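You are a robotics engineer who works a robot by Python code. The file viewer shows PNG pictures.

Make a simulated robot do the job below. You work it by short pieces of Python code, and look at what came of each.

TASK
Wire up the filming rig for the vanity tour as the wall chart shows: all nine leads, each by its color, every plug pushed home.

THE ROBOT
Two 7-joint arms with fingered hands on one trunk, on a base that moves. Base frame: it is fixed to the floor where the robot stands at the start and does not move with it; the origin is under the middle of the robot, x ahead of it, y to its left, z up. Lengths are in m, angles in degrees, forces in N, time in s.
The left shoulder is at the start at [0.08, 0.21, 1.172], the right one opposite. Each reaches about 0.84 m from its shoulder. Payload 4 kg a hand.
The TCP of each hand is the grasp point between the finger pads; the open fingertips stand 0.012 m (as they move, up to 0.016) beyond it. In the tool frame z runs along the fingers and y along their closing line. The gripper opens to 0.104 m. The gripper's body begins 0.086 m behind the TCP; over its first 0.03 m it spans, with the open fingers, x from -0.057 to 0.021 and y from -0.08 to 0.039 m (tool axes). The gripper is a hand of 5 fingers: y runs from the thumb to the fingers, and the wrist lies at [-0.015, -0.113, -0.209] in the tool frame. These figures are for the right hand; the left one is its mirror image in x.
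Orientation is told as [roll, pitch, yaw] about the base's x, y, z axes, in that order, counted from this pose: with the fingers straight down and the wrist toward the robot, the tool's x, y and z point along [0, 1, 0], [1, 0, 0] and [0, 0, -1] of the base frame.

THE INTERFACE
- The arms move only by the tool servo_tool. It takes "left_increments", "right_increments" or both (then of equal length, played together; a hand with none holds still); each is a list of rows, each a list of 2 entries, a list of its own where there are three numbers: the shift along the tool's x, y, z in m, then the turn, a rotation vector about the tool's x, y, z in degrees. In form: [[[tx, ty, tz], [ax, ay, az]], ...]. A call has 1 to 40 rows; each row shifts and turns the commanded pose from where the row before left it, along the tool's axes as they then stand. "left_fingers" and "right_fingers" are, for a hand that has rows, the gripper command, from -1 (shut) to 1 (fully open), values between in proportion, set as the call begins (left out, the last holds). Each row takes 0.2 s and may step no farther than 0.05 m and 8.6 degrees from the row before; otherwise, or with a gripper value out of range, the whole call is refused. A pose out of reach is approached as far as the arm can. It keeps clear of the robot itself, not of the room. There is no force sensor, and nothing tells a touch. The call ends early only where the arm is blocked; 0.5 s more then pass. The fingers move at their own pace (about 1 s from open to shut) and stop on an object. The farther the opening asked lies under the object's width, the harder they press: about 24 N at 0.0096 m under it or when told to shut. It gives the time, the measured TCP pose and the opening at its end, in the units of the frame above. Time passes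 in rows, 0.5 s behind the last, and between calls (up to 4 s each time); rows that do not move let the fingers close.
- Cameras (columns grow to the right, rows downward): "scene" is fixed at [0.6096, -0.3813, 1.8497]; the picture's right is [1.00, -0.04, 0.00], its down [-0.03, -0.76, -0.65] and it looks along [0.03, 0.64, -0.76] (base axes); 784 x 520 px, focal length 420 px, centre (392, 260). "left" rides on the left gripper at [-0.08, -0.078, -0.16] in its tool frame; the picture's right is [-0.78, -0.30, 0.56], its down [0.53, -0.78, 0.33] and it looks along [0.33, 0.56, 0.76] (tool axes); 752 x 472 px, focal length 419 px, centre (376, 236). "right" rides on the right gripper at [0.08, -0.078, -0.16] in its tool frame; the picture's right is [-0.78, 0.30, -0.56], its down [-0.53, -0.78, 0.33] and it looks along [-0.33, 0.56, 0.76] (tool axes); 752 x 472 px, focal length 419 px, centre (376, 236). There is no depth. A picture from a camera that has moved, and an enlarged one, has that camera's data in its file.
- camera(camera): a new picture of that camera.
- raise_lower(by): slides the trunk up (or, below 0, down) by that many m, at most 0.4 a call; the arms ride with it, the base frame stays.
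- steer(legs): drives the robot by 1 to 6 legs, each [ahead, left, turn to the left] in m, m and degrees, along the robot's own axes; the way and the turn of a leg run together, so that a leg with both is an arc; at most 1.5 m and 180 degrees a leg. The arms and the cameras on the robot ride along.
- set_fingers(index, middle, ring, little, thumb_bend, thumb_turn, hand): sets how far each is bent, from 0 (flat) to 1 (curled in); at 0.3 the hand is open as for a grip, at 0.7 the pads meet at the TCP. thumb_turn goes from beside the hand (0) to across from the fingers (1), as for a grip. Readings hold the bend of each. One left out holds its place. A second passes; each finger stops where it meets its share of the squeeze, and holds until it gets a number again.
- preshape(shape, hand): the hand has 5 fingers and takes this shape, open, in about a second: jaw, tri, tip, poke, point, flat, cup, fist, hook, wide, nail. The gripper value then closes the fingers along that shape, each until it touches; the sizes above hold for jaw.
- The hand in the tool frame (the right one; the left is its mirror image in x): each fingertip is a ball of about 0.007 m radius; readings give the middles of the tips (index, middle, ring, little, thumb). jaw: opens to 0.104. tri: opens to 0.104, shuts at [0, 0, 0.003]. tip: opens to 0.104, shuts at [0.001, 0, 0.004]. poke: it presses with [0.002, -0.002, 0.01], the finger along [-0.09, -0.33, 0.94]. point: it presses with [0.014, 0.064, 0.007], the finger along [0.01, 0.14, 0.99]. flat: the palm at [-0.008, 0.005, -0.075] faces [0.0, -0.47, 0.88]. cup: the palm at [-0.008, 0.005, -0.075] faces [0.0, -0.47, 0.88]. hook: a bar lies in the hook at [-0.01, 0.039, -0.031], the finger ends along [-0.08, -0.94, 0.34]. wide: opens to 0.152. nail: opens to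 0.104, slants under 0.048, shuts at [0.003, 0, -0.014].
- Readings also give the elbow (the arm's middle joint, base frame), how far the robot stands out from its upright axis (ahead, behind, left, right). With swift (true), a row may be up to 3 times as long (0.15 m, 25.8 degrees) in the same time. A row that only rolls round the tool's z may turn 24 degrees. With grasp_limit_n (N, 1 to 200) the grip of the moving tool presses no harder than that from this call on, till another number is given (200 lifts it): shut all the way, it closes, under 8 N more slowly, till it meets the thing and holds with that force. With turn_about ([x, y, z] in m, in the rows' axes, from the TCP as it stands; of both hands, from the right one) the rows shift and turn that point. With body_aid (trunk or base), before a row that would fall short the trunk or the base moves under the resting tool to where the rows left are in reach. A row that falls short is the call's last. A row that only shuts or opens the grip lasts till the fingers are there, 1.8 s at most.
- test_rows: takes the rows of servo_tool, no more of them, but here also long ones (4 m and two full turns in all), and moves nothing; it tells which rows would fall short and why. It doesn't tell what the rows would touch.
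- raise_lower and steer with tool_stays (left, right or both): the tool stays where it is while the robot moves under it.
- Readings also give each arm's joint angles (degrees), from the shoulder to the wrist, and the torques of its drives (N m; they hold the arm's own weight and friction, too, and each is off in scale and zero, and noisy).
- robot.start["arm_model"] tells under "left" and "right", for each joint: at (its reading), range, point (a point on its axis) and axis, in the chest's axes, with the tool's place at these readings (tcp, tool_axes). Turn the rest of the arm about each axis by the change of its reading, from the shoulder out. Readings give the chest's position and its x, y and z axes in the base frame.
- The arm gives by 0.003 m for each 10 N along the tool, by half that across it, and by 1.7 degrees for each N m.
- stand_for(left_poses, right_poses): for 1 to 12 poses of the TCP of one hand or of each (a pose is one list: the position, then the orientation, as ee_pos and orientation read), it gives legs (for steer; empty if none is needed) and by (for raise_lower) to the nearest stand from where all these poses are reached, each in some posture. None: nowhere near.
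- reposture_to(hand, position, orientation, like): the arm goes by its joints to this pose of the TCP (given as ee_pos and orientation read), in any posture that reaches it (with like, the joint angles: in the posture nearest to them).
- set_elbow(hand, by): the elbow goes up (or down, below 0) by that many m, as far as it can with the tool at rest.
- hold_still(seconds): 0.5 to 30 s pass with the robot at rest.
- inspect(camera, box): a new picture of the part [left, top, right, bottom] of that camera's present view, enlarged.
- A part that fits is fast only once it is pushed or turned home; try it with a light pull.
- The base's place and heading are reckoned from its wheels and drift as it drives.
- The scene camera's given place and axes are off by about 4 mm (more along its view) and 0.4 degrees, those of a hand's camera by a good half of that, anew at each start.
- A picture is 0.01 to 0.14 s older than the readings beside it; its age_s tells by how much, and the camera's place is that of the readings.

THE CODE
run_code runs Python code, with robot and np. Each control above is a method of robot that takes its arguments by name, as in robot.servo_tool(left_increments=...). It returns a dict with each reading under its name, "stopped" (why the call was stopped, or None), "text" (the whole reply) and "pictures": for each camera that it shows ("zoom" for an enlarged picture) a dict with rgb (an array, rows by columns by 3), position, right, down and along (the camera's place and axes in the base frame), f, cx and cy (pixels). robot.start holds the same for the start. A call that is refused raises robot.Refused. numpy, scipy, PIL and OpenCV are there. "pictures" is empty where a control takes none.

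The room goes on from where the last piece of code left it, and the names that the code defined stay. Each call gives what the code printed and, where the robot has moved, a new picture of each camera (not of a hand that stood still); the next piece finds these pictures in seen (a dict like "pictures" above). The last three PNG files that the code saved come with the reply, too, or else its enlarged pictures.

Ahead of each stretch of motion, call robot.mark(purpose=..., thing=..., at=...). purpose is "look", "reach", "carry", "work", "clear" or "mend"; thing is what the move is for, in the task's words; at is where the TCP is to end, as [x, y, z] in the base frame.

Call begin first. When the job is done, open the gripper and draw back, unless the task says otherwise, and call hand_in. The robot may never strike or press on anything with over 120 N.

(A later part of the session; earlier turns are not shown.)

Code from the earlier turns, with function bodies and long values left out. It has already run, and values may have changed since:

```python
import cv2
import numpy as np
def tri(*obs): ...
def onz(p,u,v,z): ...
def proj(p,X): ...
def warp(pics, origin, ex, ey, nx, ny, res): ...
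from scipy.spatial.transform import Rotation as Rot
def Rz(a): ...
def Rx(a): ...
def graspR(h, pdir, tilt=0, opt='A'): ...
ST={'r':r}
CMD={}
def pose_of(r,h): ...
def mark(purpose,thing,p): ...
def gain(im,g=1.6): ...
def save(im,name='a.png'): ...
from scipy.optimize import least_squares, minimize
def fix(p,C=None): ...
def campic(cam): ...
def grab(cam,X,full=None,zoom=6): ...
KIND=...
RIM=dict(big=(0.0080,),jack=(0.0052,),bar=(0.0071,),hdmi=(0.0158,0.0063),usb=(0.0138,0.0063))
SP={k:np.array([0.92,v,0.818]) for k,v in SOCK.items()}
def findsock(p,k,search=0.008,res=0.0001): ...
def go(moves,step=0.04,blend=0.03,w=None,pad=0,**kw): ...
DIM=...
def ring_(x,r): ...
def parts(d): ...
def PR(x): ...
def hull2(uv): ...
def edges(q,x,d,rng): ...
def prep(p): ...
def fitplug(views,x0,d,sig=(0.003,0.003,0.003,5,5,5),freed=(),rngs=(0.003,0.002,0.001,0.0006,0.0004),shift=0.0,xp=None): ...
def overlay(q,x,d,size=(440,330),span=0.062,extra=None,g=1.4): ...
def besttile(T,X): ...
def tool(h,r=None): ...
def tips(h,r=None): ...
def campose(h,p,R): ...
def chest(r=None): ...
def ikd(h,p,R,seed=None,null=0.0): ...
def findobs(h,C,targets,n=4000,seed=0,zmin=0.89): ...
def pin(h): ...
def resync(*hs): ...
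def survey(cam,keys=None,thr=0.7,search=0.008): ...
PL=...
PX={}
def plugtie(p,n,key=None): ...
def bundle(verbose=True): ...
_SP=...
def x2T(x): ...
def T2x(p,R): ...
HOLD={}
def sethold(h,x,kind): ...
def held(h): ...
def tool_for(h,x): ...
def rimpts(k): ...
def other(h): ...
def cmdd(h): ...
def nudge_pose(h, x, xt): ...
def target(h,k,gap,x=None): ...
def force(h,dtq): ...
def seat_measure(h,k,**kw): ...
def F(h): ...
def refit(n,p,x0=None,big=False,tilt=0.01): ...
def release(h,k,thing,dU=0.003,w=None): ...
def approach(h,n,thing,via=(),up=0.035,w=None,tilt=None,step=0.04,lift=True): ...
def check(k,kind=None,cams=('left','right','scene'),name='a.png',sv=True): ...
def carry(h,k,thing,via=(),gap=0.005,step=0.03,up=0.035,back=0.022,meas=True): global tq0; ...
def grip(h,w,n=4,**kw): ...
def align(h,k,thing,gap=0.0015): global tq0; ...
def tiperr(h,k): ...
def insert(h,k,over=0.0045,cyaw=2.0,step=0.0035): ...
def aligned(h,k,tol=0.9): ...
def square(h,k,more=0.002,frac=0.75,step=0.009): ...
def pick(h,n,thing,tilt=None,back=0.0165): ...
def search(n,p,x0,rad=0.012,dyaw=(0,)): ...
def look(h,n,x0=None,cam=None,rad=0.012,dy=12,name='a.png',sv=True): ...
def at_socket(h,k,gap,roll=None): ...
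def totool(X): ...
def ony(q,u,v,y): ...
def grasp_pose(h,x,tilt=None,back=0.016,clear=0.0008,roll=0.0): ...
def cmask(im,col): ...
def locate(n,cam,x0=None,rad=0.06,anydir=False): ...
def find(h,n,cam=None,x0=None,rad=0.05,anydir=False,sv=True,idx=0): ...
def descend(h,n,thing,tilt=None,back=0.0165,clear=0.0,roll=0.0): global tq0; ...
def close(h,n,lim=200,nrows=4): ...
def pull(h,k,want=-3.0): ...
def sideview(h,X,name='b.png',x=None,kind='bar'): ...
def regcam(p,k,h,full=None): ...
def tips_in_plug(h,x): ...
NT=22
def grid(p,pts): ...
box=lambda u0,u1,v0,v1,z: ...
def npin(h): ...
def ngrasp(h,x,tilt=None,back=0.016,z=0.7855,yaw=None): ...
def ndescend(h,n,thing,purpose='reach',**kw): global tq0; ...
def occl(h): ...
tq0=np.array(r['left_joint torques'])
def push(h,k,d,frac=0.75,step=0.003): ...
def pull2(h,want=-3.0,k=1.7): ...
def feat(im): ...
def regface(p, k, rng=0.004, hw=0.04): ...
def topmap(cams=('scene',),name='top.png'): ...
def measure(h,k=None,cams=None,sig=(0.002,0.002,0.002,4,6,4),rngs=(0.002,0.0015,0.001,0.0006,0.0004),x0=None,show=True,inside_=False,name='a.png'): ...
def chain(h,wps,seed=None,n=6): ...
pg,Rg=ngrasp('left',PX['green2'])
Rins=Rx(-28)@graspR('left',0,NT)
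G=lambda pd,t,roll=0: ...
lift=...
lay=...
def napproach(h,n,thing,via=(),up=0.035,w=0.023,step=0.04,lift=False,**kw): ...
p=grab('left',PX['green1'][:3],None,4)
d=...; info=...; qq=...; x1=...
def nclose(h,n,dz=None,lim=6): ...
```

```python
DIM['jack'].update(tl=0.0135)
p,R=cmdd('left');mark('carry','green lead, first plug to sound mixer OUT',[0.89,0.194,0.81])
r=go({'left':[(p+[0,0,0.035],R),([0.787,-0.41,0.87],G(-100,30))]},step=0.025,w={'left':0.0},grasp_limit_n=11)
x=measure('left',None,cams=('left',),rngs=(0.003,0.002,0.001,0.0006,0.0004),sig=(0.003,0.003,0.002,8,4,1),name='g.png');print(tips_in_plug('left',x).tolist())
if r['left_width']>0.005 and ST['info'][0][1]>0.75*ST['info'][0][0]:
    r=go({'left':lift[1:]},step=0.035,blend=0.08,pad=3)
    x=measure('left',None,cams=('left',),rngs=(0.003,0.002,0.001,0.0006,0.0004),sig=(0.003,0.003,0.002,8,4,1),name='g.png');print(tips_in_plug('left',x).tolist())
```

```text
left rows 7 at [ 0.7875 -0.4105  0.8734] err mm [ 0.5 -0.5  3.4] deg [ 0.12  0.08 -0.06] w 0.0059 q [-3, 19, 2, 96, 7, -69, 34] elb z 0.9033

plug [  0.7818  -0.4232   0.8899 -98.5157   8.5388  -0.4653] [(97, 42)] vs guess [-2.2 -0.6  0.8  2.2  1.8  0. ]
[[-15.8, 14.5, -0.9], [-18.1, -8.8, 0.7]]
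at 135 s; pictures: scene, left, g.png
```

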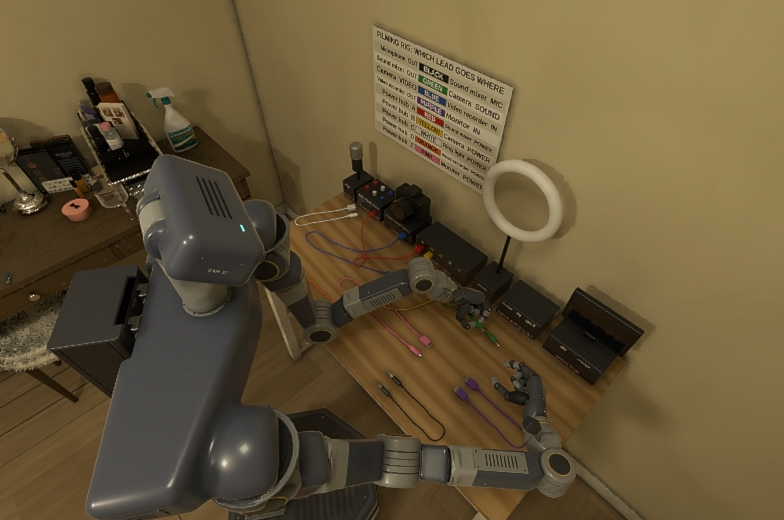

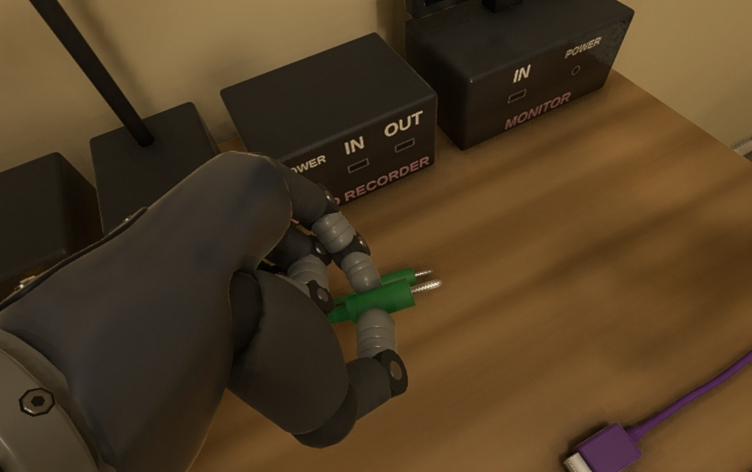

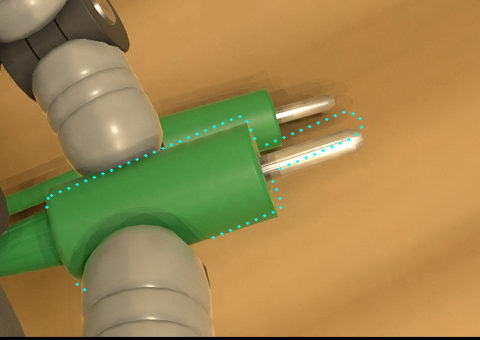

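```python
r=go({'left':lift[1:]},step=0.035,blend=0.08,pad=3)
x=measure('left',None,cams=('left',),rngs=(0.003,0.002,0.001,0.0006,0.0004),sig=(0.003,0.003,0.002,8,4,1),name='g.png');print(tips_in_plug('left',x).tolist())
p=grab('right',[0.8,0.1,0.95],None,1.8);ps=grab('scene',[0.8,0.1,0.95],None,3)
save(np.hstack([gain(p['rgb'],1.3),gain(ps['rgb'][:472],1.3)]))
```

```text
left rows 25 at [0.8286 0.1163 1.219 ] err mm [-1.4  1.3 -1. ] deg [-0.4   0.08  0.24] w 0.006 q [45, 50, 38, 121, 18, -95, 51] elb z 0.9884

plug [  0.8241   0.1161   1.2396 -24.1771  59.2726  -3.1749] [(99, 83)] vs guess [-0.2  1.5 -0.6 -2.8  2.6 -0. ]
[[-15.3, 12.8, -0.1], [-16.4, -10.9, 1.3]]
at 143 s; pictures: scene, left, g.png, a.png
```

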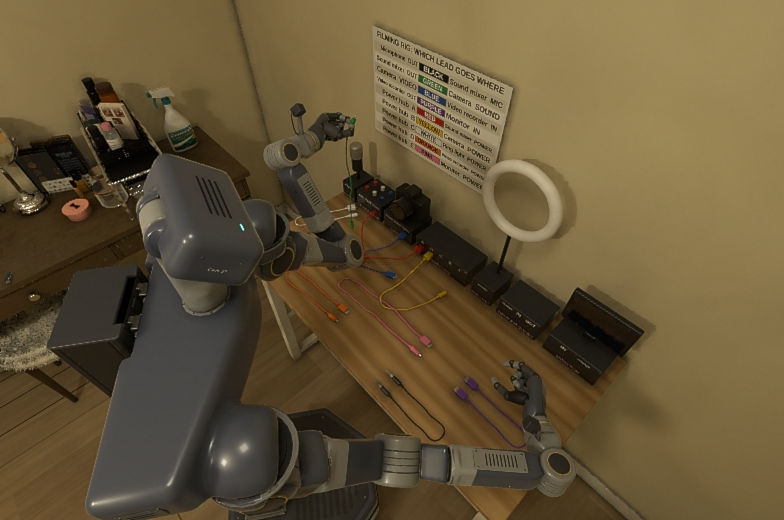

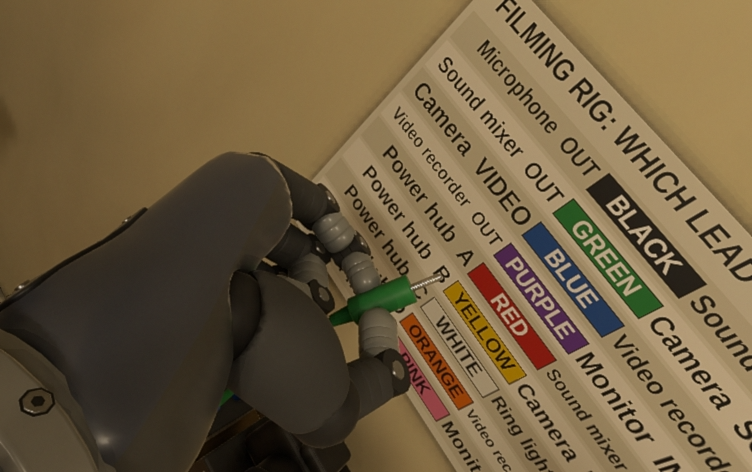

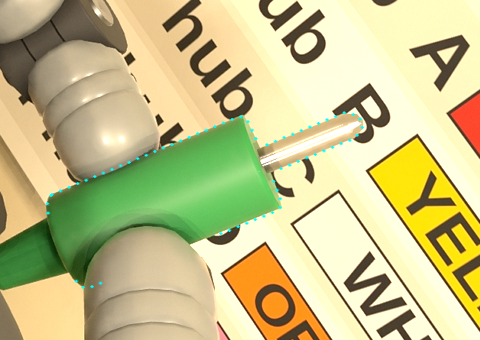

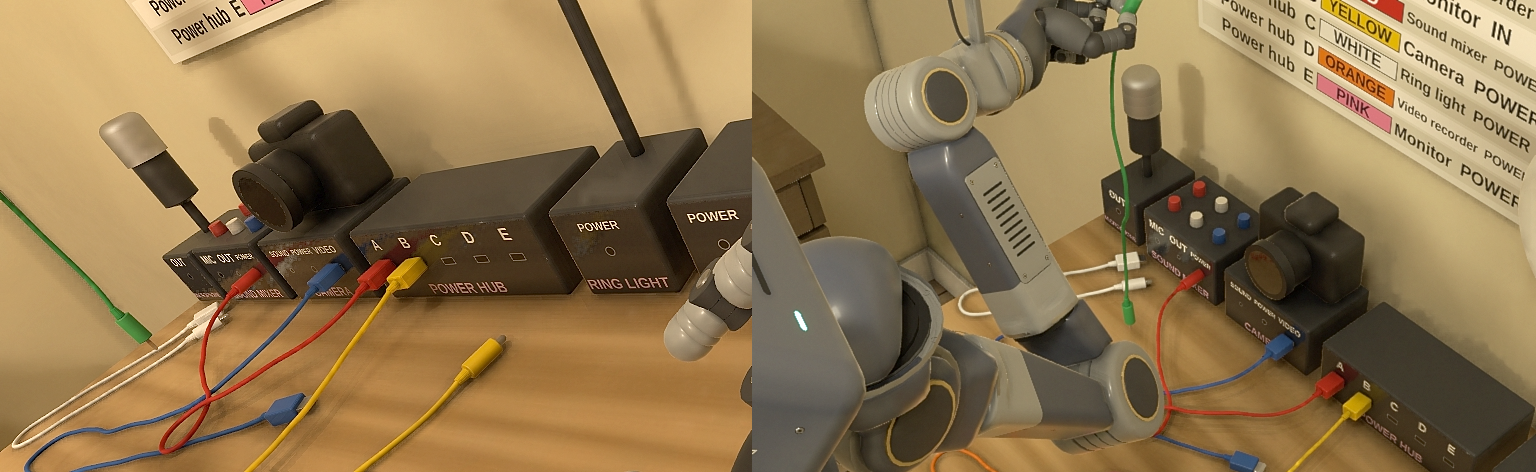

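```python
Xt,e_=tri((fix(p),157,348),(fix(ps),378,333));Xb,_=tri((fix(p),133,328),(fix(ps),376.5,311));print(Xt,e_,Xb,tool('left')[0])
qs=fix(ps)
for uv in [(412,400),(412,350),(418,310),(330,301),(300,311),(388,287)]: print(uv,onz(qs,*uv,0.783).round(3),onz(qs,*uv,0.80).round(3))
```

```text
[0.7925 0.1284 0.8295] [0.0020010562341669946, 0.002001056234167165] [0.7943 0.1341 0.8561] [0.8286 0.1163 1.219 ]
(412, 400) [0.778 0.058 0.783] [0.769 0.046 0.8  ]
(412, 350) [0.828 0.117 0.783] [0.818 0.104 0.8  ]
(418, 310) [0.877 0.162 0.783] [0.866 0.149 0.8  ]
(330, 301) [0.809 0.246 0.783] [0.799 0.231 0.8  ]
(300, 311) [0.771 0.257 0.783] [0.762 0.242 0.8  ]
(388, 287) [0.876 0.217 0.783] [0.865 0.203 0.8  ]
at 143 s; pictures: none, as the robot has not moved
```

```python
def carry_n(h,k,thing,via=(),gap=0.012,roll=0.0,step=0.03,back=0.02,blend=0.02,meas=True,**kw):
    global tq0
    t,M,kind=HOLD[h];xt=np.r_[SP[k]-[DIM[kind]['tl']+gap,0,0],0,0,0.];p,R=tool_for(h,xt);y=R[:,1]*(1 if h=='left' else -1)
    xt[5]=-np.degrees(np.arctan2(y[2],y[1]))+roll
    pt,Rt=tool_for(h,xt);mark('carry',thing,pt);print('to',pt,'y axis',Rt[:,1],'z axis',Rt[:,2])
    r=go({h:list(via)+[(pt-[back,0,-0.004],Rt),(pt,Rt)]},step=step,blend=blend,pad=1,**kw);tq0=np.array(r[h+'_joint torques'])
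    if meas:
        x=measure(h,k,rngs=(0.004,0.003,0.002,0.001,0.0006,0.0004),sig=(0.003,0.003,0.003,8,8,1));print(tips_in_plug(h,x).tolist());return x
lay=[([0.851,0.13,1.172],G(-25,78)),([0.782,0.148,1.138],G(-25,75)),([0.728,0.173,1.085],G(-25,70)),([0.74,0.228,1.04],G(-20,62,-8)),([0.795,0.245,0.98],G(-15,50,-15)),([0.835,0.228,0.905],G(-10,36,-22))]
x=carry_n('left','mixOUT','green lead, first plug to sound mixer OUT',via=lay,roll=-27,step=0.028,blend=0.025,back=0.015)
p=grab('right',[0.8,0.15,0.79],None,4);save(gain(p['rgb'],1.3),'b.png')
```

```text
to [0.8789 0.1896 0.8069] y axis [-0.0008  0.891  -0.454 ] z axis [ 0.3227 -0.4295 -0.8435]
left rows 24 at [0.8778 0.1901 0.807 ] err mm [-1.1  0.5  0.2] deg [ 0.    0.09 -0.26] w 0.0065 q [50, 42, 30, 63, -17, -82, 55] elb z 0.9571
 left reg [-0.1  0.3] mm (rim 0.87) right reg [-3.5  0.7] mm (rim 0.84)
plug [  0.894    0.1941   0.8184  -0.9913   1.6299 -29.6769] [(99, 75), (95, 92)] vs guess [ 0.6 -0.3 -2.1 -0.7  1.7 -0.2]
  tip - socket mm [-12.46  -0.12  -1.52] body gap 25.95
[[-17.4, 9.7, 1.8], [-18.0, -12.5, 3.8]]
at 148 s; pictures: scene, left, a.png, b.png
```

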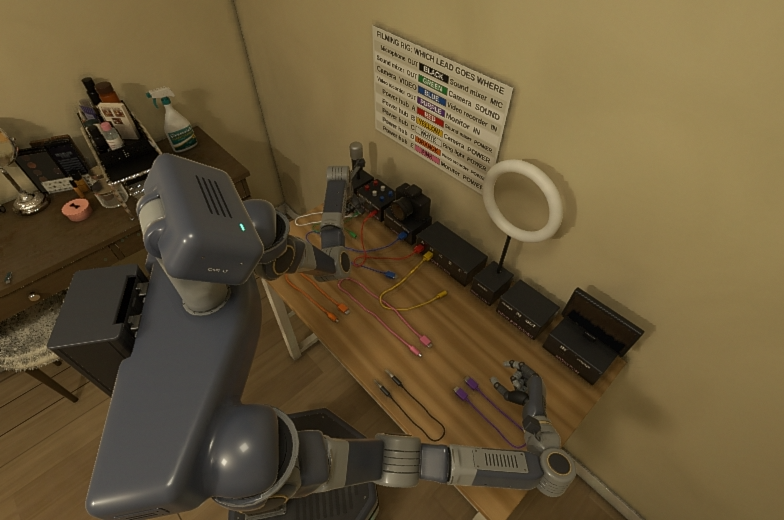

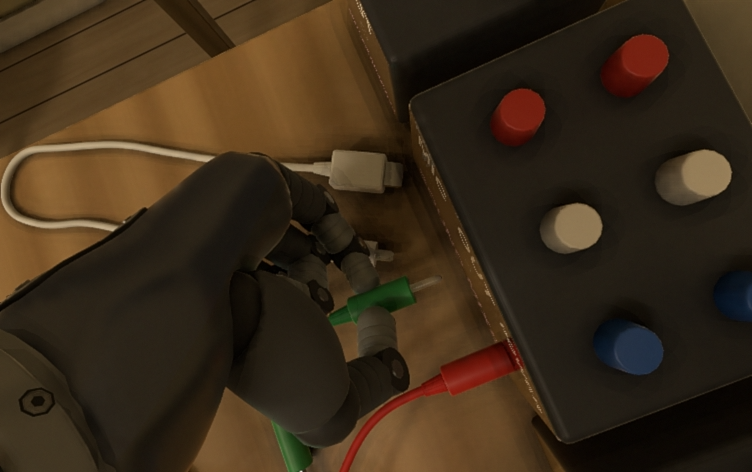

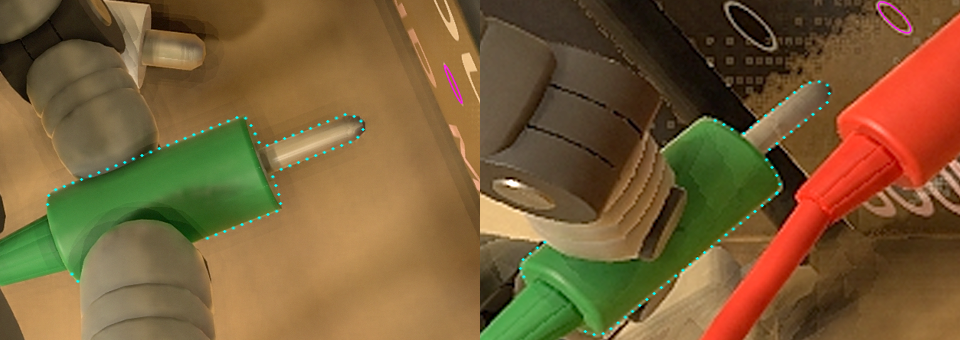

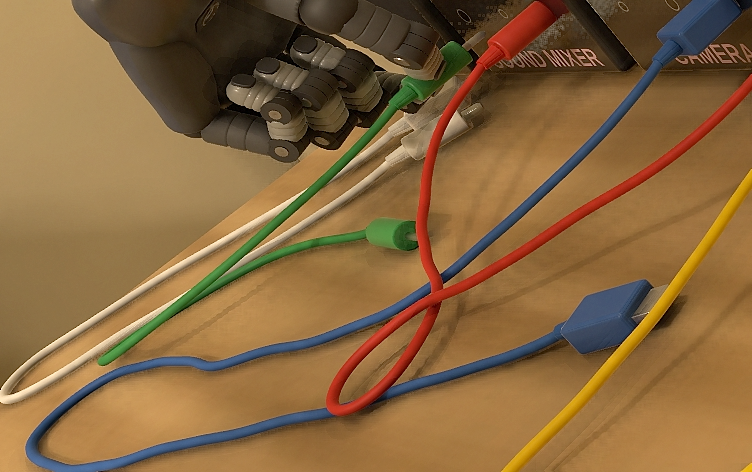

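```python
def align(h,k,thing,gap=0.0015,**kw):
    global tq0
    p,R=nudge_pose(h,ST['x'],target(h,k,gap));mark('work',thing,p+[gap+DIM[HOLD[h][2]]['tl'],0,0]);x0=target(h,k,gap)
    r=go({h:[(p,R)]},step=0.008,pad=2,**kw);tq0=np.array(r[h+'_joint torques'])
    x=measure(h,k,x0=x0,rngs=(0.003,0.002,0.001,0.0006,0.0004));print(tips_in_plug(h,x).tolist());return x
x=align('left','mixOUT','green lead, first plug into sound mixer OUT',gap=0.0025,w={'left':0.0},grasp_limit_n=15)
```

```text
left rows 2 at [0.8875 0.1898 0.8085] err mm [-1.1  0.5 -0.7] deg [-0.13 -0.29 -0.19] w 0.0066 q [50, 44, 29, 60, -19, -82, 58] elb z 0.9693
 left reg [ 1.2 -0.5] mm (face 0.51) right reg [-3.7  0.8] mm (rim 0.89)
plug [  0.9035   0.1932   0.8204  -0.6331   0.6505 -27.8639] [(100, 82), (92, 86)] vs guess [-0.5 -0.8  0.1 -0.6  0.7  1.8]
  tip - socket mm [-2.96 -0.93  0.28] body gap 16.46
[[-17.3, 10.8, 1.1], [-17.6, -11.4, 3.8]]
at 149 s; pictures: scene, left, a.png
```

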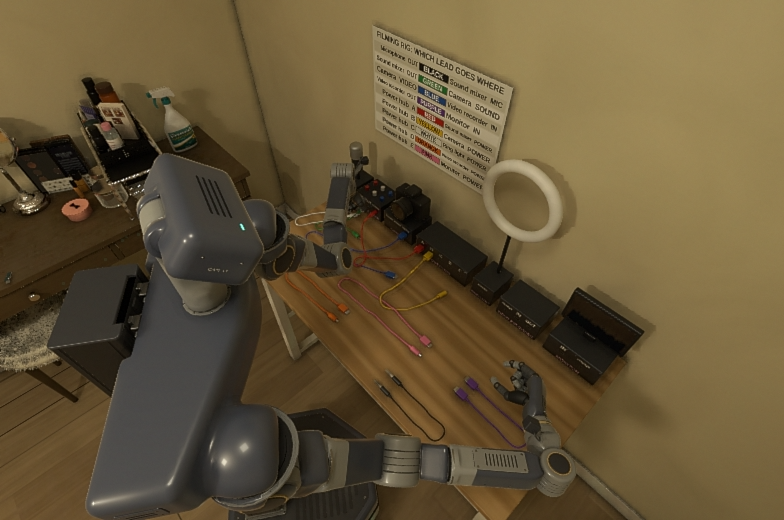

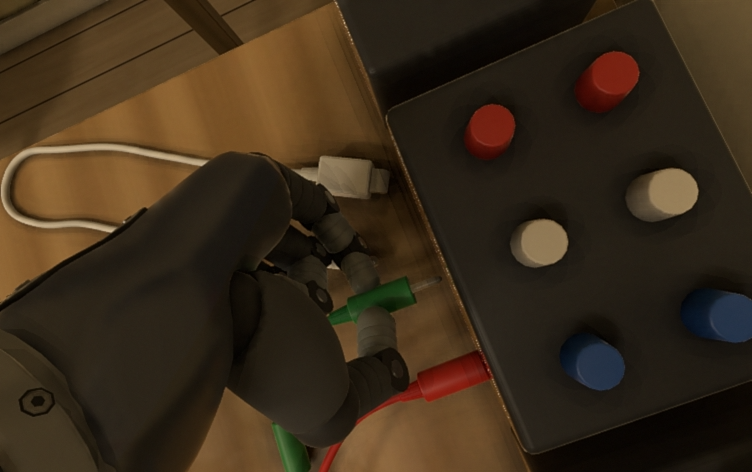

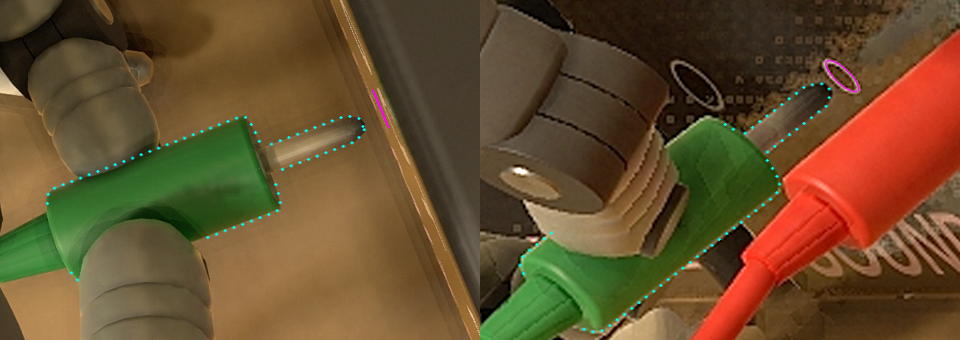

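```python
def rimview(k,name='b.png'):
    q=ST['qq'][0];ax=SP[k]-q['position'];ax/=np.linalg.norm(ax);ey=np.cross(ax,[1,0,0.]);ey/=np.linalg.norm(ey);ey*=-np.sign(ey[1]);ex=np.cross(ey,ax);ex*=np.sign(ex[0]);res=0.00005
    im=gain(warp([q],SP[k]-ex*0.018-ey*0.009,ex,ey,480,361,res),2.0).copy();r_=RIM[KIND[k]][0]/2+0.0004
    for s in(-1,0,1): y=int(180+s*r_*abs(ey[1])/res);cv2.line(im,(385,y),(420,y),(255,0,255),1);cv2.line(im,(0,y),(30,y),(255,0,255),1)
    save(im,name)
rimview('mixOUT')
```

```text
at 149 s; pictures: b.png
```

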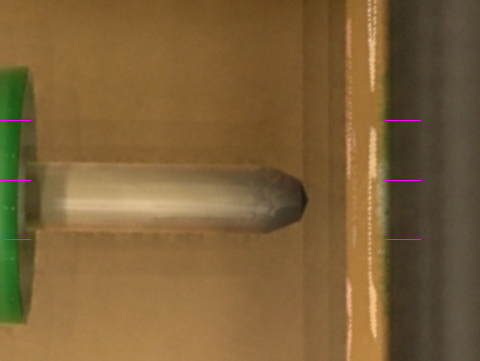

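```python
def enter(h,k,depth,x=None,step=0.003):
    x=ST['x'] if x is None else x;g=-tiperr(h,k)[0]*0.001
    a=nudge_pose(h,x,target(h,k,max(g-0.001,0.0005)));b=nudge_pose(h,x,target(h,k,-depth))
    r=go({h:[a,b]},step=step,blend=0.0005,pad=1);print('F',F(h))
    x=measure(h,k,x0=target(h,k,-depth*0.7),inside_=True,name='b.png',sig=(0.003,0.0015,0.0015,4,4,3),rngs=(0.003,0.002,0.001,0.0006,0.0004));print(tips_in_plug(h,x).tolist());return x
x=x.copy();x[1]+=0.00025;ST['x']=x
x=enter('left','mixOUT',0.005)
```

```text
left rows 7 at [0.894  0.1895 0.8097] err mm [-2.5 -0.1  0.4] deg [-0.27 -0.06 -0.17] w 0.0065 q [51, 46, 29, 57, -20, -82, 59] elb z 0.973
F [ 2.2 -0.   0.5]
 left reg None mm (face -1.00) right reg [-3.3  0.8] mm (face 0.78)
plug [  0.9106   0.1939   0.8213   1.0278   0.0321 -33.0472] [(86, 61), (68, 52)] vs guess [ 0.6 -0.1  1.   1.   0.  -5.2]
  tip - socket mm [4.07 0.18 0.99] body gap 9.43
[[-18.6, 9.7, 2.3], [-18.1, -12.2, 2.6]]
at 151 s; pictures: scene, left, b.png
```

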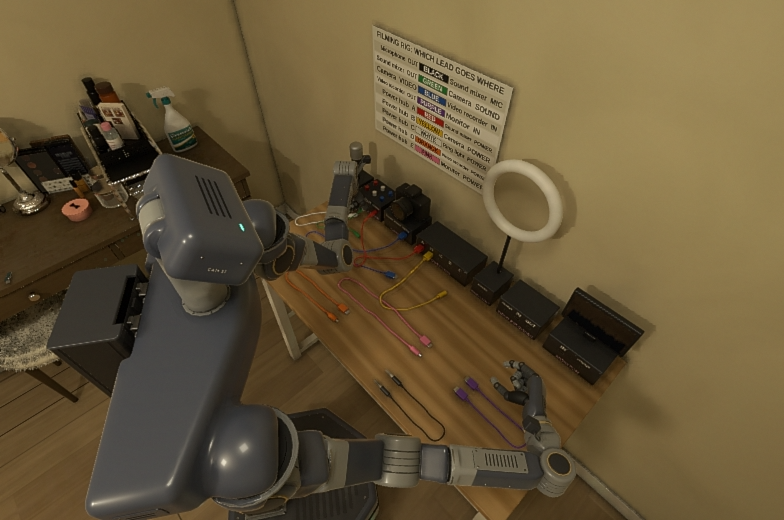

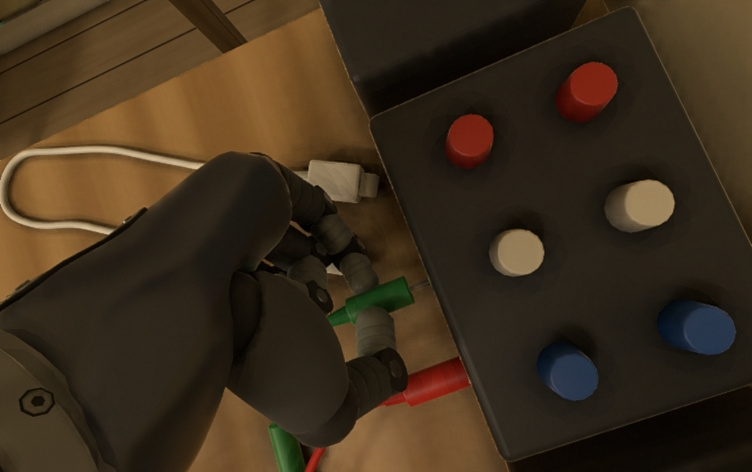

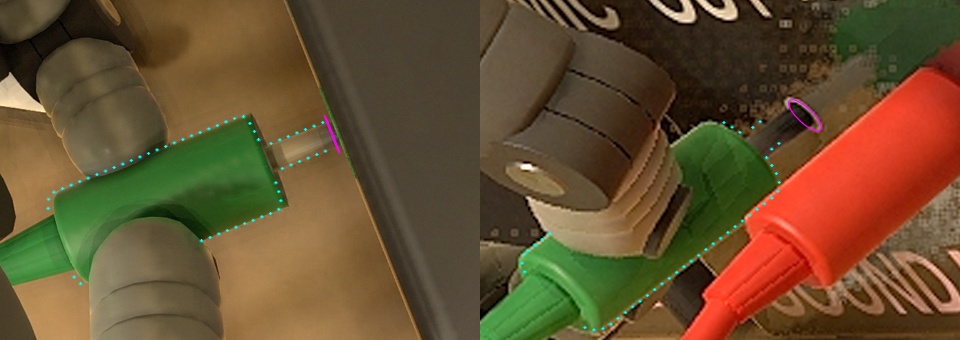

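```python
import inspect as _i
def fitplug(views,x0,d,sig=(0.003,0.003,0.003,5,5,5),freed=(),rngs=(0.003,0.002,0.001,0.0006,0.0004),shift=0.0,xp=None):
    qs=[prep(p) for p in views];x=np.array(x0,float);d=dict(d);xp=np.array(x0 if xp is None else xp,float);d0=dict(d);sig=np.array(sig,float)
    sc=np.r_[[1e-3]*3,1,1,1,[1e-3]*len(freed),[1e-3]*(2*len(qs))];z=np.r_[x,[d[k] for k in freed],np.zeros(2*len(qs))];nf=6+len(freed)
    shs=np.repeat([max(p.get('shift',shift),1e-6) for p in views],2)
    for rng in rngs:
        qq=[dict(q,cx=q['cx']+z[nf+2*i]*q['f'],cy=q['cy']+z[nf+2*i+1]*q['f']) for i,q in enumerate(qs)]
        E=[edges(q,x,d,rng) for q in qq]
        def res(zz,raw=False):
            zz=zz*sc;x=zz[:6];dd=dict(d,**dict(zip(freed,zz[6:nf])));ps=parts(dd);R=PR(x);out=[];P=np.vstack(ps);o0=np.array([0,len(ps[0])])
            for i,(q,(o,tg,w,mm)) in enumerate(zip(qs,E)):
                b=o0[o[:,0].astype(int)];X=P[b+o[:,1].astype(int)]*(1-o[:,3:4])+P[b+o[:,2].astype(int)]*o[:,3:4]
                e=((proj(q,x[:3]+X@R.T)+zz[nf+2*i:nf+2*i+2]*q['f']-tg)*o[:,6:8]).sum(1)
                out.append(e/mm if raw else w*e/(0.5+mm*max(0.00005,rng*0.15)))
            if raw:return out
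            out=np.concatenate(out);out=np.sign(out)*np.sqrt(np.log1p(out**2))
            return np.r_[out,(x-xp)/sig,[(dd[k]-d0[k])/0.002 for k in freed],zz[nf:]/shs]
        s=least_squares(res,z/sc,max_nfev=15);z=s.x*sc;x=z[:6];d.update(zip(freed,z[6:nf]))
    e=res(s.x,True);info=[(len(a),int((abs(a)<0.5/E[i][3]+0.00012).sum())) for i,a in enumerate(e)]
    qq=[dict(q,cx=q['cx']+z[nf+2*i]*q['f'],cy=q['cy']+z[nf+2*i+1]*q['f']) for i,q in enumerate(qs)]
    return x,d,info,qq
def measure(h,k=None,cams=None,sig=(0.002,0.002,0.002,4,6,4),rngs=(0.002,0.0015,0.001,0.0006,0.0004),x0=None,show=True,inside_=False,name='a.png'):
    x0=held(h) if x0 is None else x0;kind=HOLD[h][2];d=dict(DIM[kind]);vs=[];msg=''
    for c in cams or(h,other(h)):
        full=campic(c);p=grab(c,x0[:3]+PR(x0)@[(d['tl']-d['L'])/2+0.005,0,0],full,(3.3 if kind=='big' else 4.2) if c==h else 6)
        if p is None:continue
        p['occ']=occl(h)
        if k:
            q=fix(p);g=grab(c,SP[k],full,4.0 if c==h else 6);duv=None;how='none'
            if g is not None:
                qg=fix(g);off,sc,_=(None,0,0) if inside_ else findsock(g,k,0.004 if c==h else 0.014)
                if sc>0.8:duv=(proj(qg,SP[k]+off)-proj(qg,SP[k]))/qg['f'];how='rim %.2f'%sc
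                elif qg['position'][0]<0.918:
                    dd,sc=regface(g,k,0.004 if c==h else 0.006);how='face %.2f'%sc
                    if sc>0.42:duv=(proj(dict(qg,position=qg['position']+dd),SP[k])-proj(qg,SP[k]))/qg['f']
            if duv is not None:p['cx']+=duv[0]*p['f'];p['cy']+=duv[1]*p['f']
            else:p['shift']=0.008
            msg+=' %s reg %s mm (%s)'%(c,None if duv is None else (duv*np.linalg.norm(SP[k]-q['position'])*1000).round(1),how)
            if inside_: p['occ']=p['occ']+[SP[k]+np.array([[a,b,cc] for a in(-0.0003,0.035) for b in(-0.009,0.009) for cc in((-0.004,0.035) if c==h and q['position'][0]>0.918 else (-0.004,0.004))])]
        vs.append(p)
    x,_,info,qq=fitplug(vs,x0,d,sig=sig,rngs=rngs,shift=0.00008)
    sethold(h,x,kind);ST['x']=x;ST['qq']=qq;ST['info']=info
    s=msg+'\nplug '+str(x.round(4))+' '+str(info)+' vs guess '+str(np.r_[(x-x0)[:3]*1000,(x-x0)[3:]].round(1))
    if k:
        tip=x[:3]+PR(x)@[d['tl'],0,0];s+='\n  tip - socket mm '+str(((tip-SP[k])*1000).round(2))+' body gap '+str(round((SP[k][0]-x[0])*1000,2))
    print(s)
    if show: save(np.hstack([overlay(q,x,d,(480,340),0.08 if kind=='big' else 0.062,[rimpts(k)] if k else None,1.7) for q in qq]),name)
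    return x
def seat_measure(h,k,gap=0.0015,**kw):
    x0=np.r_[SP[k]-[gap,0,0],0,0,0 if 'H' in DIM[HOLD[h][2]] else ST['x'][5]]
    x=measure(h,k,x0=x0,sig=(0.003,0.0004,0.0004,3,3,3),inside_=True,rngs=(0.004,0.003,0.002,0.001,0.0006,0.0004),**kw);print(tips_in_plug(h,x).tolist());return x
def shove(h,k,d,yaw=0.0,step=0.003,**kw):
    p,R=cmdd(h);pm,_=tool(h);dR=Rz(yaw*(1 if h=='left' else -1))
    r=go({h:[(p+[d,0,0]+(dR-np.eye(3))@(pm-SP[k]),dR@R)]},step=step,pad=1,**kw);print('F',F(h));return seat_measure(h,k,name='b.png')
x=shove('left','mixOUT',0.0085+0.005,1.5,w={'left':0.0},grasp_limit_n=200)
```

```text
left rows 8 at [0.9064 0.1897 0.8085] err mm [-3.8  0.8 -0.8] deg [-0.08  0.12 -0.06] w 0.0048 q [51, 48, 28, 53, -22, -80, 62] elb z 0.9794
F [ 8.6  0.6 -0.3]
 left reg None mm (none) right reg [-1.   0.6] mm (face 0.62)
plug [  0.9186   0.1945   0.822    1.1143   6.1334 -31.7128] [(46, 31), (54, 36)] vs guess [0.1 0.6 1.7 1.1 6.1 1.3]
  tip - socket mm [12.    0.81  3.15] body gap 1.42
[[-13.6, 10.6, 2.1], [-15.1, -11.0, 1.2]]
at 153 s; pictures: scene, left, b.png
```

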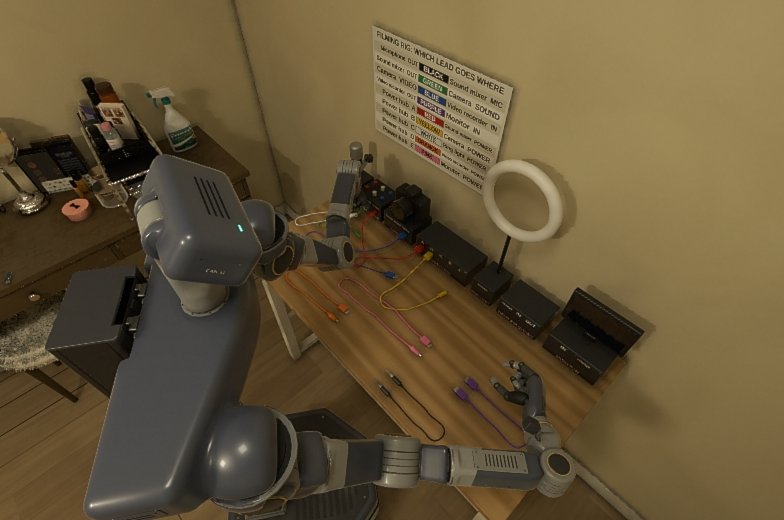

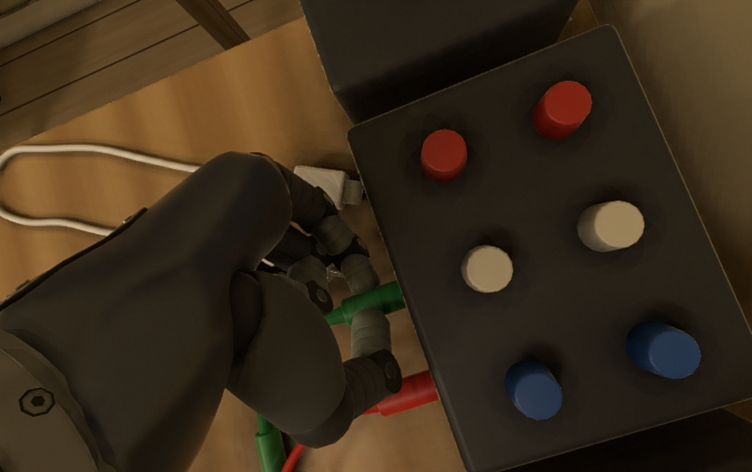

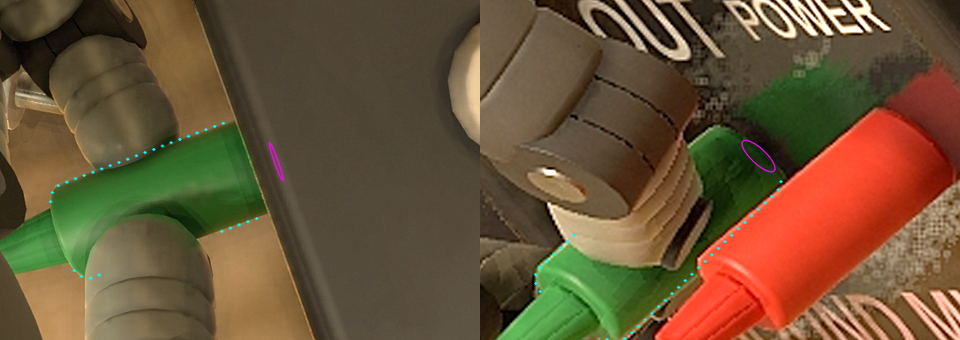

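```python
def flushview(k,cam,name='b.png',ks=(),size=(720,480),span=0.075):
    p=grab(cam,SP[k]-[0.012,0,0],None,6 if cam!='left' else 4);dd,sc=regface(grab(cam,SP[k],None,6),k,0.006);q=prep(p);q['position']=q['position']+dd
    x=np.r_[SP[k],0,0,0];d=DIM[KIND[k]];ex=[]
    for kk in (k,)+tuple(ks):
        P=parts(DIM[KIND[kk]])[0]+SP[kk];uv=proj(q,P);ex.append(P[hull2(uv)])
    im=overlay(dict(q,occ=[SP[k]+0.2*_SP]),x,d,size,span,ex,2.0);print(sc,dd);save(im,name)
flushview('mixOUT','right',ks=('mixPWR',))
```

```text
0.6263394355773926 [ 0.003   0.0053 -0.0015]
at 153 s; pictures: b.png
```

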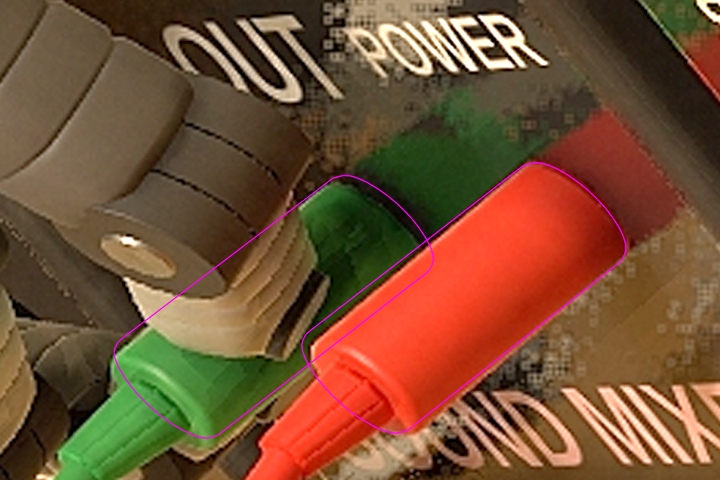

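```python
p,R=cmdd('left');r=go({'left':[(p+[0.003,0,0.0015],R)]},step=0.003,pad=1);print(F('left'),r['left_fingertips'])
flushview('mixOUT','right',ks=('mixPWR',))
```

```text
left rows 2 at [0.9057 0.1895 0.8086] err mm [-7.5  0.6 -2.2] deg [-0.19  0.29 -0.05] w 0.0047 q [51, 48, 28, 53, -22, -80, 62] elb z 0.9815
[10.8  0.5  0.8] [[-0.0039, 0.0094, -0.0135], [0.0086, -0.002, -0.0575], [0.0252, -0.0031, -0.0655], [0.0375, -0.0067, -0.0702], [-0.0007, -0.0122, -0.0152]]
0.6027580499649048 [ 0.003   0.0053 -0.0015]
at 154 s; pictures: scene, b.png
```

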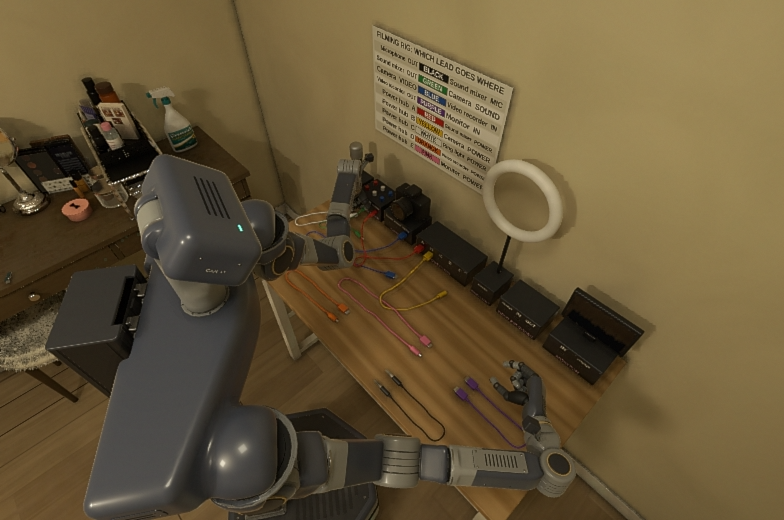

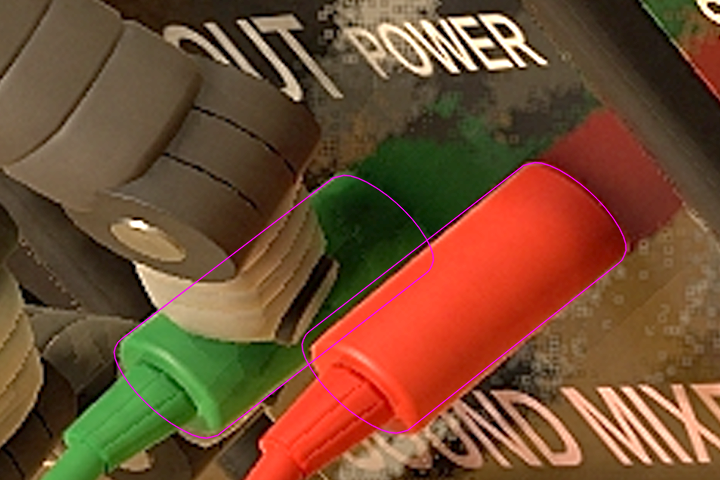

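```python
f=pull2('left',-3.5,1.45)
flushview('mixOUT','right',ks=('mixPWR',),size=(480,320))
```

```text
left rows 5 at [0.9042 0.1895 0.8102] err mm [ 1.   0.6 -0.6] deg [ 0.03 -0.05  0.03] w 0.0047 q [50, 47, 28, 55, -22, -81, 62] elb z 0.9772
pull F [-3.4 -0.   1. ]
0.5853781700134277 [ 0.0047  0.0024 -0.0013]
at 156 s; pictures: scene, b.png
```

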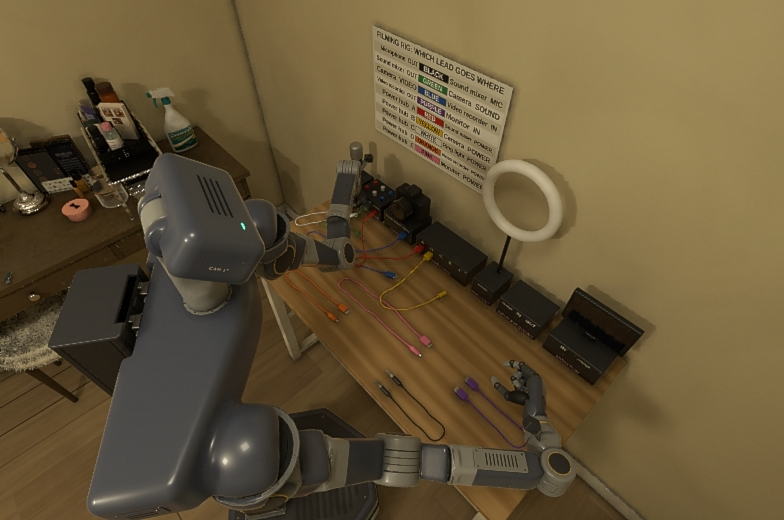

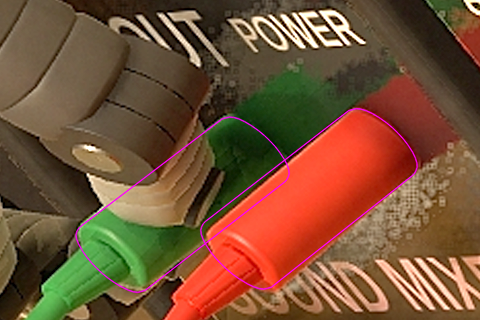

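```python
look('left','yellowB',cam='scene',rad=0.008,dy=8,sv=False)
r=release('left','mixOUT','green lead, first plug',dU=0.002,w=0.022)
p,R=tool('left')
r=napproach('left','yellowB','yellow lead, round plug',via=[(p+[-0.008,0.011,0.026],R),(p+[-0.05,0.0,0.065],R),([0.83,-0.05,0.88],G(-10,NT,-8))],step=0.045)
a=look('left','yellowB',rad=0.008,dy=8,sv=False);b=check('mixOUT',cams=('left','right'),sv=False)
save(a);save(b,'b.png')
```

```text
yellowB scene [ 0.8602 -0.2399 -9.8718] [(100, 100)] shift [ 5.3 -2.1] 7.9
left rows 1 at [0.905  0.1889 0.8112] err mm [-0.3 -0.   0.4] deg [-0.07  0.04  0.28] w 0.0228 q [50, 47, 28, 55, -22, -81, 62] elb z 0.9793
left rows 15 at [ 0.8456 -0.2374  0.8035] err mm [-2.6 -0.2 -2.5] deg [ 0.06 -0.21 -0.39] w 0.0226 q [-6, 26, 1, 74, -44, -98, 117] elb z 0.9178
yellowB left [ 0.8608 -0.24   -9.8181] [(87, 81)] shift [ 0.6 -0.2] 0.1
mixOUT gap mm 4.17 angles [ 1.4  3.9 -0.3] [(88, 40)]
at 161 s; pictures: scene, left, a.png, b.png
```

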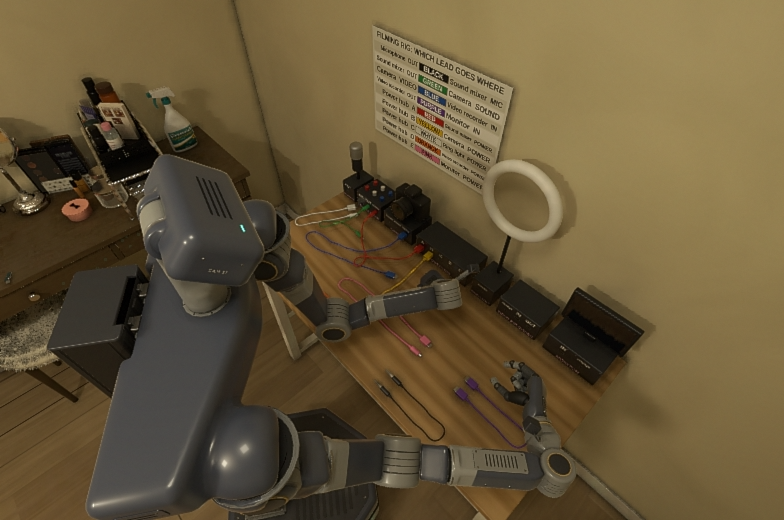

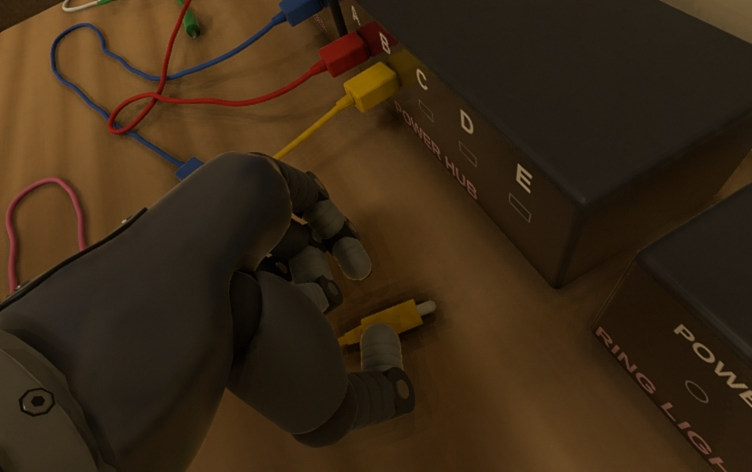

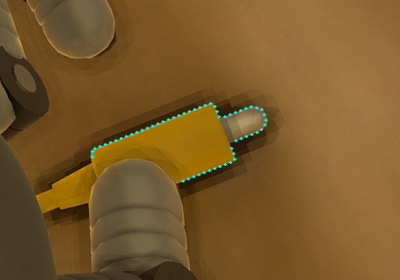

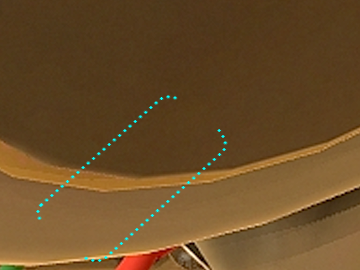

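```python
b=check('mixOUT',cams=('scene',),sv=False);c=check('mixPWR',cams=('scene',),sv=False);save(np.hstack([b,c]),'b.png')
r=ndescend('left','yellowB','yellow lead, round plug',back=0.0185)
x=nclose('left','yellowB')
```

```text
mixOUT gap mm -0.4 angles [0.9 0.8 1.5] [(66, 66)]
mixPWR gap mm 0.09 angles [ 1.7  1.4 -1. ] [(66, 66)]
left rows 5 at [ 0.8484 -0.236   0.7743] err mm [2.1 1.  3.3] deg [-0.3   0.05  0.05] w 0.0228 q [-6, 26, 2, 70, -43, -94, 121] elb z 0.915
tips [[0.8482, -0.2168, 0.7882], [0.8411, -0.255, 0.7889]] F [ 0.2  0.3 -3. ] [[-0.002, 0.0188, -0.0142], [0.0083, -0.0037, -0.0471], [0.0256, -0.0071, -0.0561], [0.0351, -0.0093, -0.062], [-0.0018, -0.02, -0.0149]]
left rows 1 at [ 0.8482 -0.2351  0.7731] err mm [1.9 1.9 2.6] deg [-0.18  0.13  0.05] w 0.0086 q [-6, 26, 2, 70, -43, -94, 121] elb z 0.915
[-0.0039, 0.0099, -0.0139] [-0.0027, -0.0129, -0.0156] F [-1.7 -0.2 -1.9]

plug [  0.8598  -0.24     0.7878 -10.3614  -0.7755  -0.4268] [(89, 81)] vs guess [-1.1  0.   1.3 -0.5 -0.8 -0.4]
[[-13.9, 12.6, -0.5], [-15.4, -10.2, 0.6]]
at 164 s; pictures: scene, left, b.png, g.png
```

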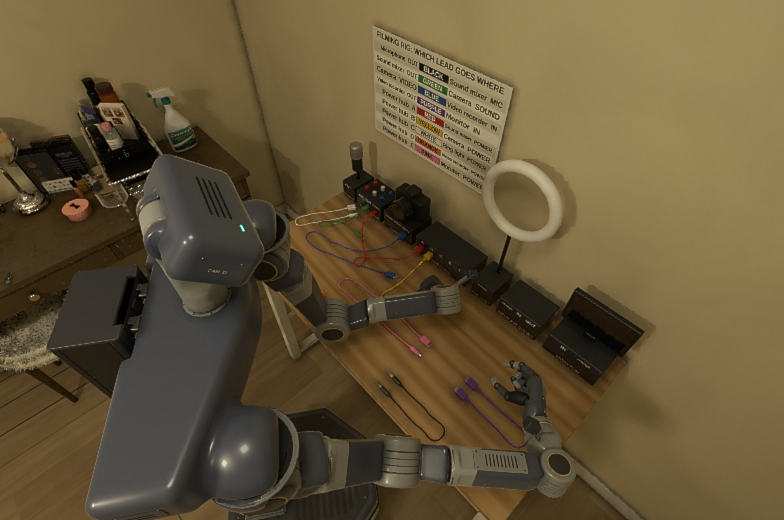

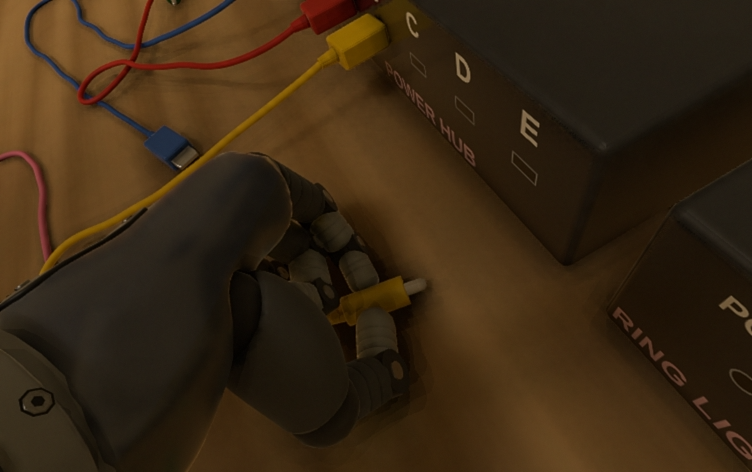

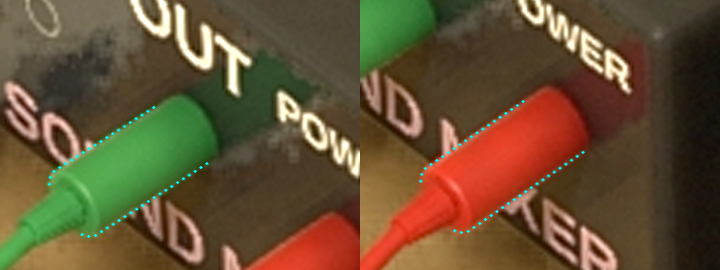

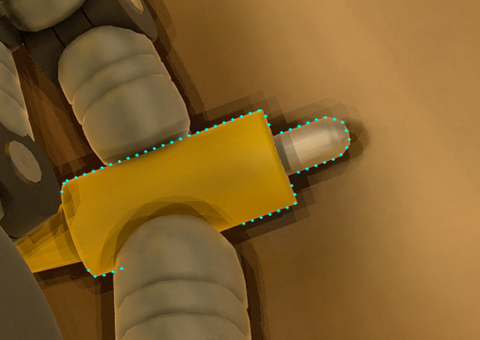

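```python
def resync(*hs,f=0.5):
    for h in hs:
        p,R=pose_of(ST['r'],h);CMD[h]=(CMD[h][0]+f*(p-CMD[h][0]),Rot.from_rotvec(f*Rot.from_matrix(R@CMD[h][1].T).as_rotvec()).as_matrix()@CMD[h][1])
p,R=cmdd('left')
x=carry_n('left','camPWR','yellow lead, round plug to camera POWER',via=[(p+[0,0,0.03],R),([0.83,-0.2,0.85],G(-5,NT+5,-5)),([0.82,-0.08,0.865],G(10,NT+8,-15)),([0.84,0.025,0.85],G(8,NT+3,-28))],roll=-32,step=0.028,back=0.015,w={'left':0.0},grasp_limit_n=11)
```

```text
to [0.887  0.0386 0.8062] y axis [-0.0104  0.848  -0.5299] z axis [ 0.3855 -0.4856 -0.7846]
left rows 17 at [0.8869 0.0387 0.8044] err mm [-0.1  0.1 -1.8] deg [0.1  0.18 0.23] w 0.0064 q [33, 29, 26, 80, -11, -87, 77] elb z 0.9245
 left reg [ 0.9 -0.9] mm (face 0.64) right reg [-1.  -0.2] mm (rim 0.84)
plug [  0.8999   0.0448   0.8183   5.7045   7.7798 -32.2175] [(88, 69), (72, 65)] vs guess [ 1.   0.6 -0.1  5.5  8.  -0.1]
  tip - socket mm [-11.25   1.58  -0.73] body gap 20.12
[[-14.3, 11.3, 1.0], [-15.8, -12.2, 2.1]]
at 170 s; pictures: scene, left, a.png
```

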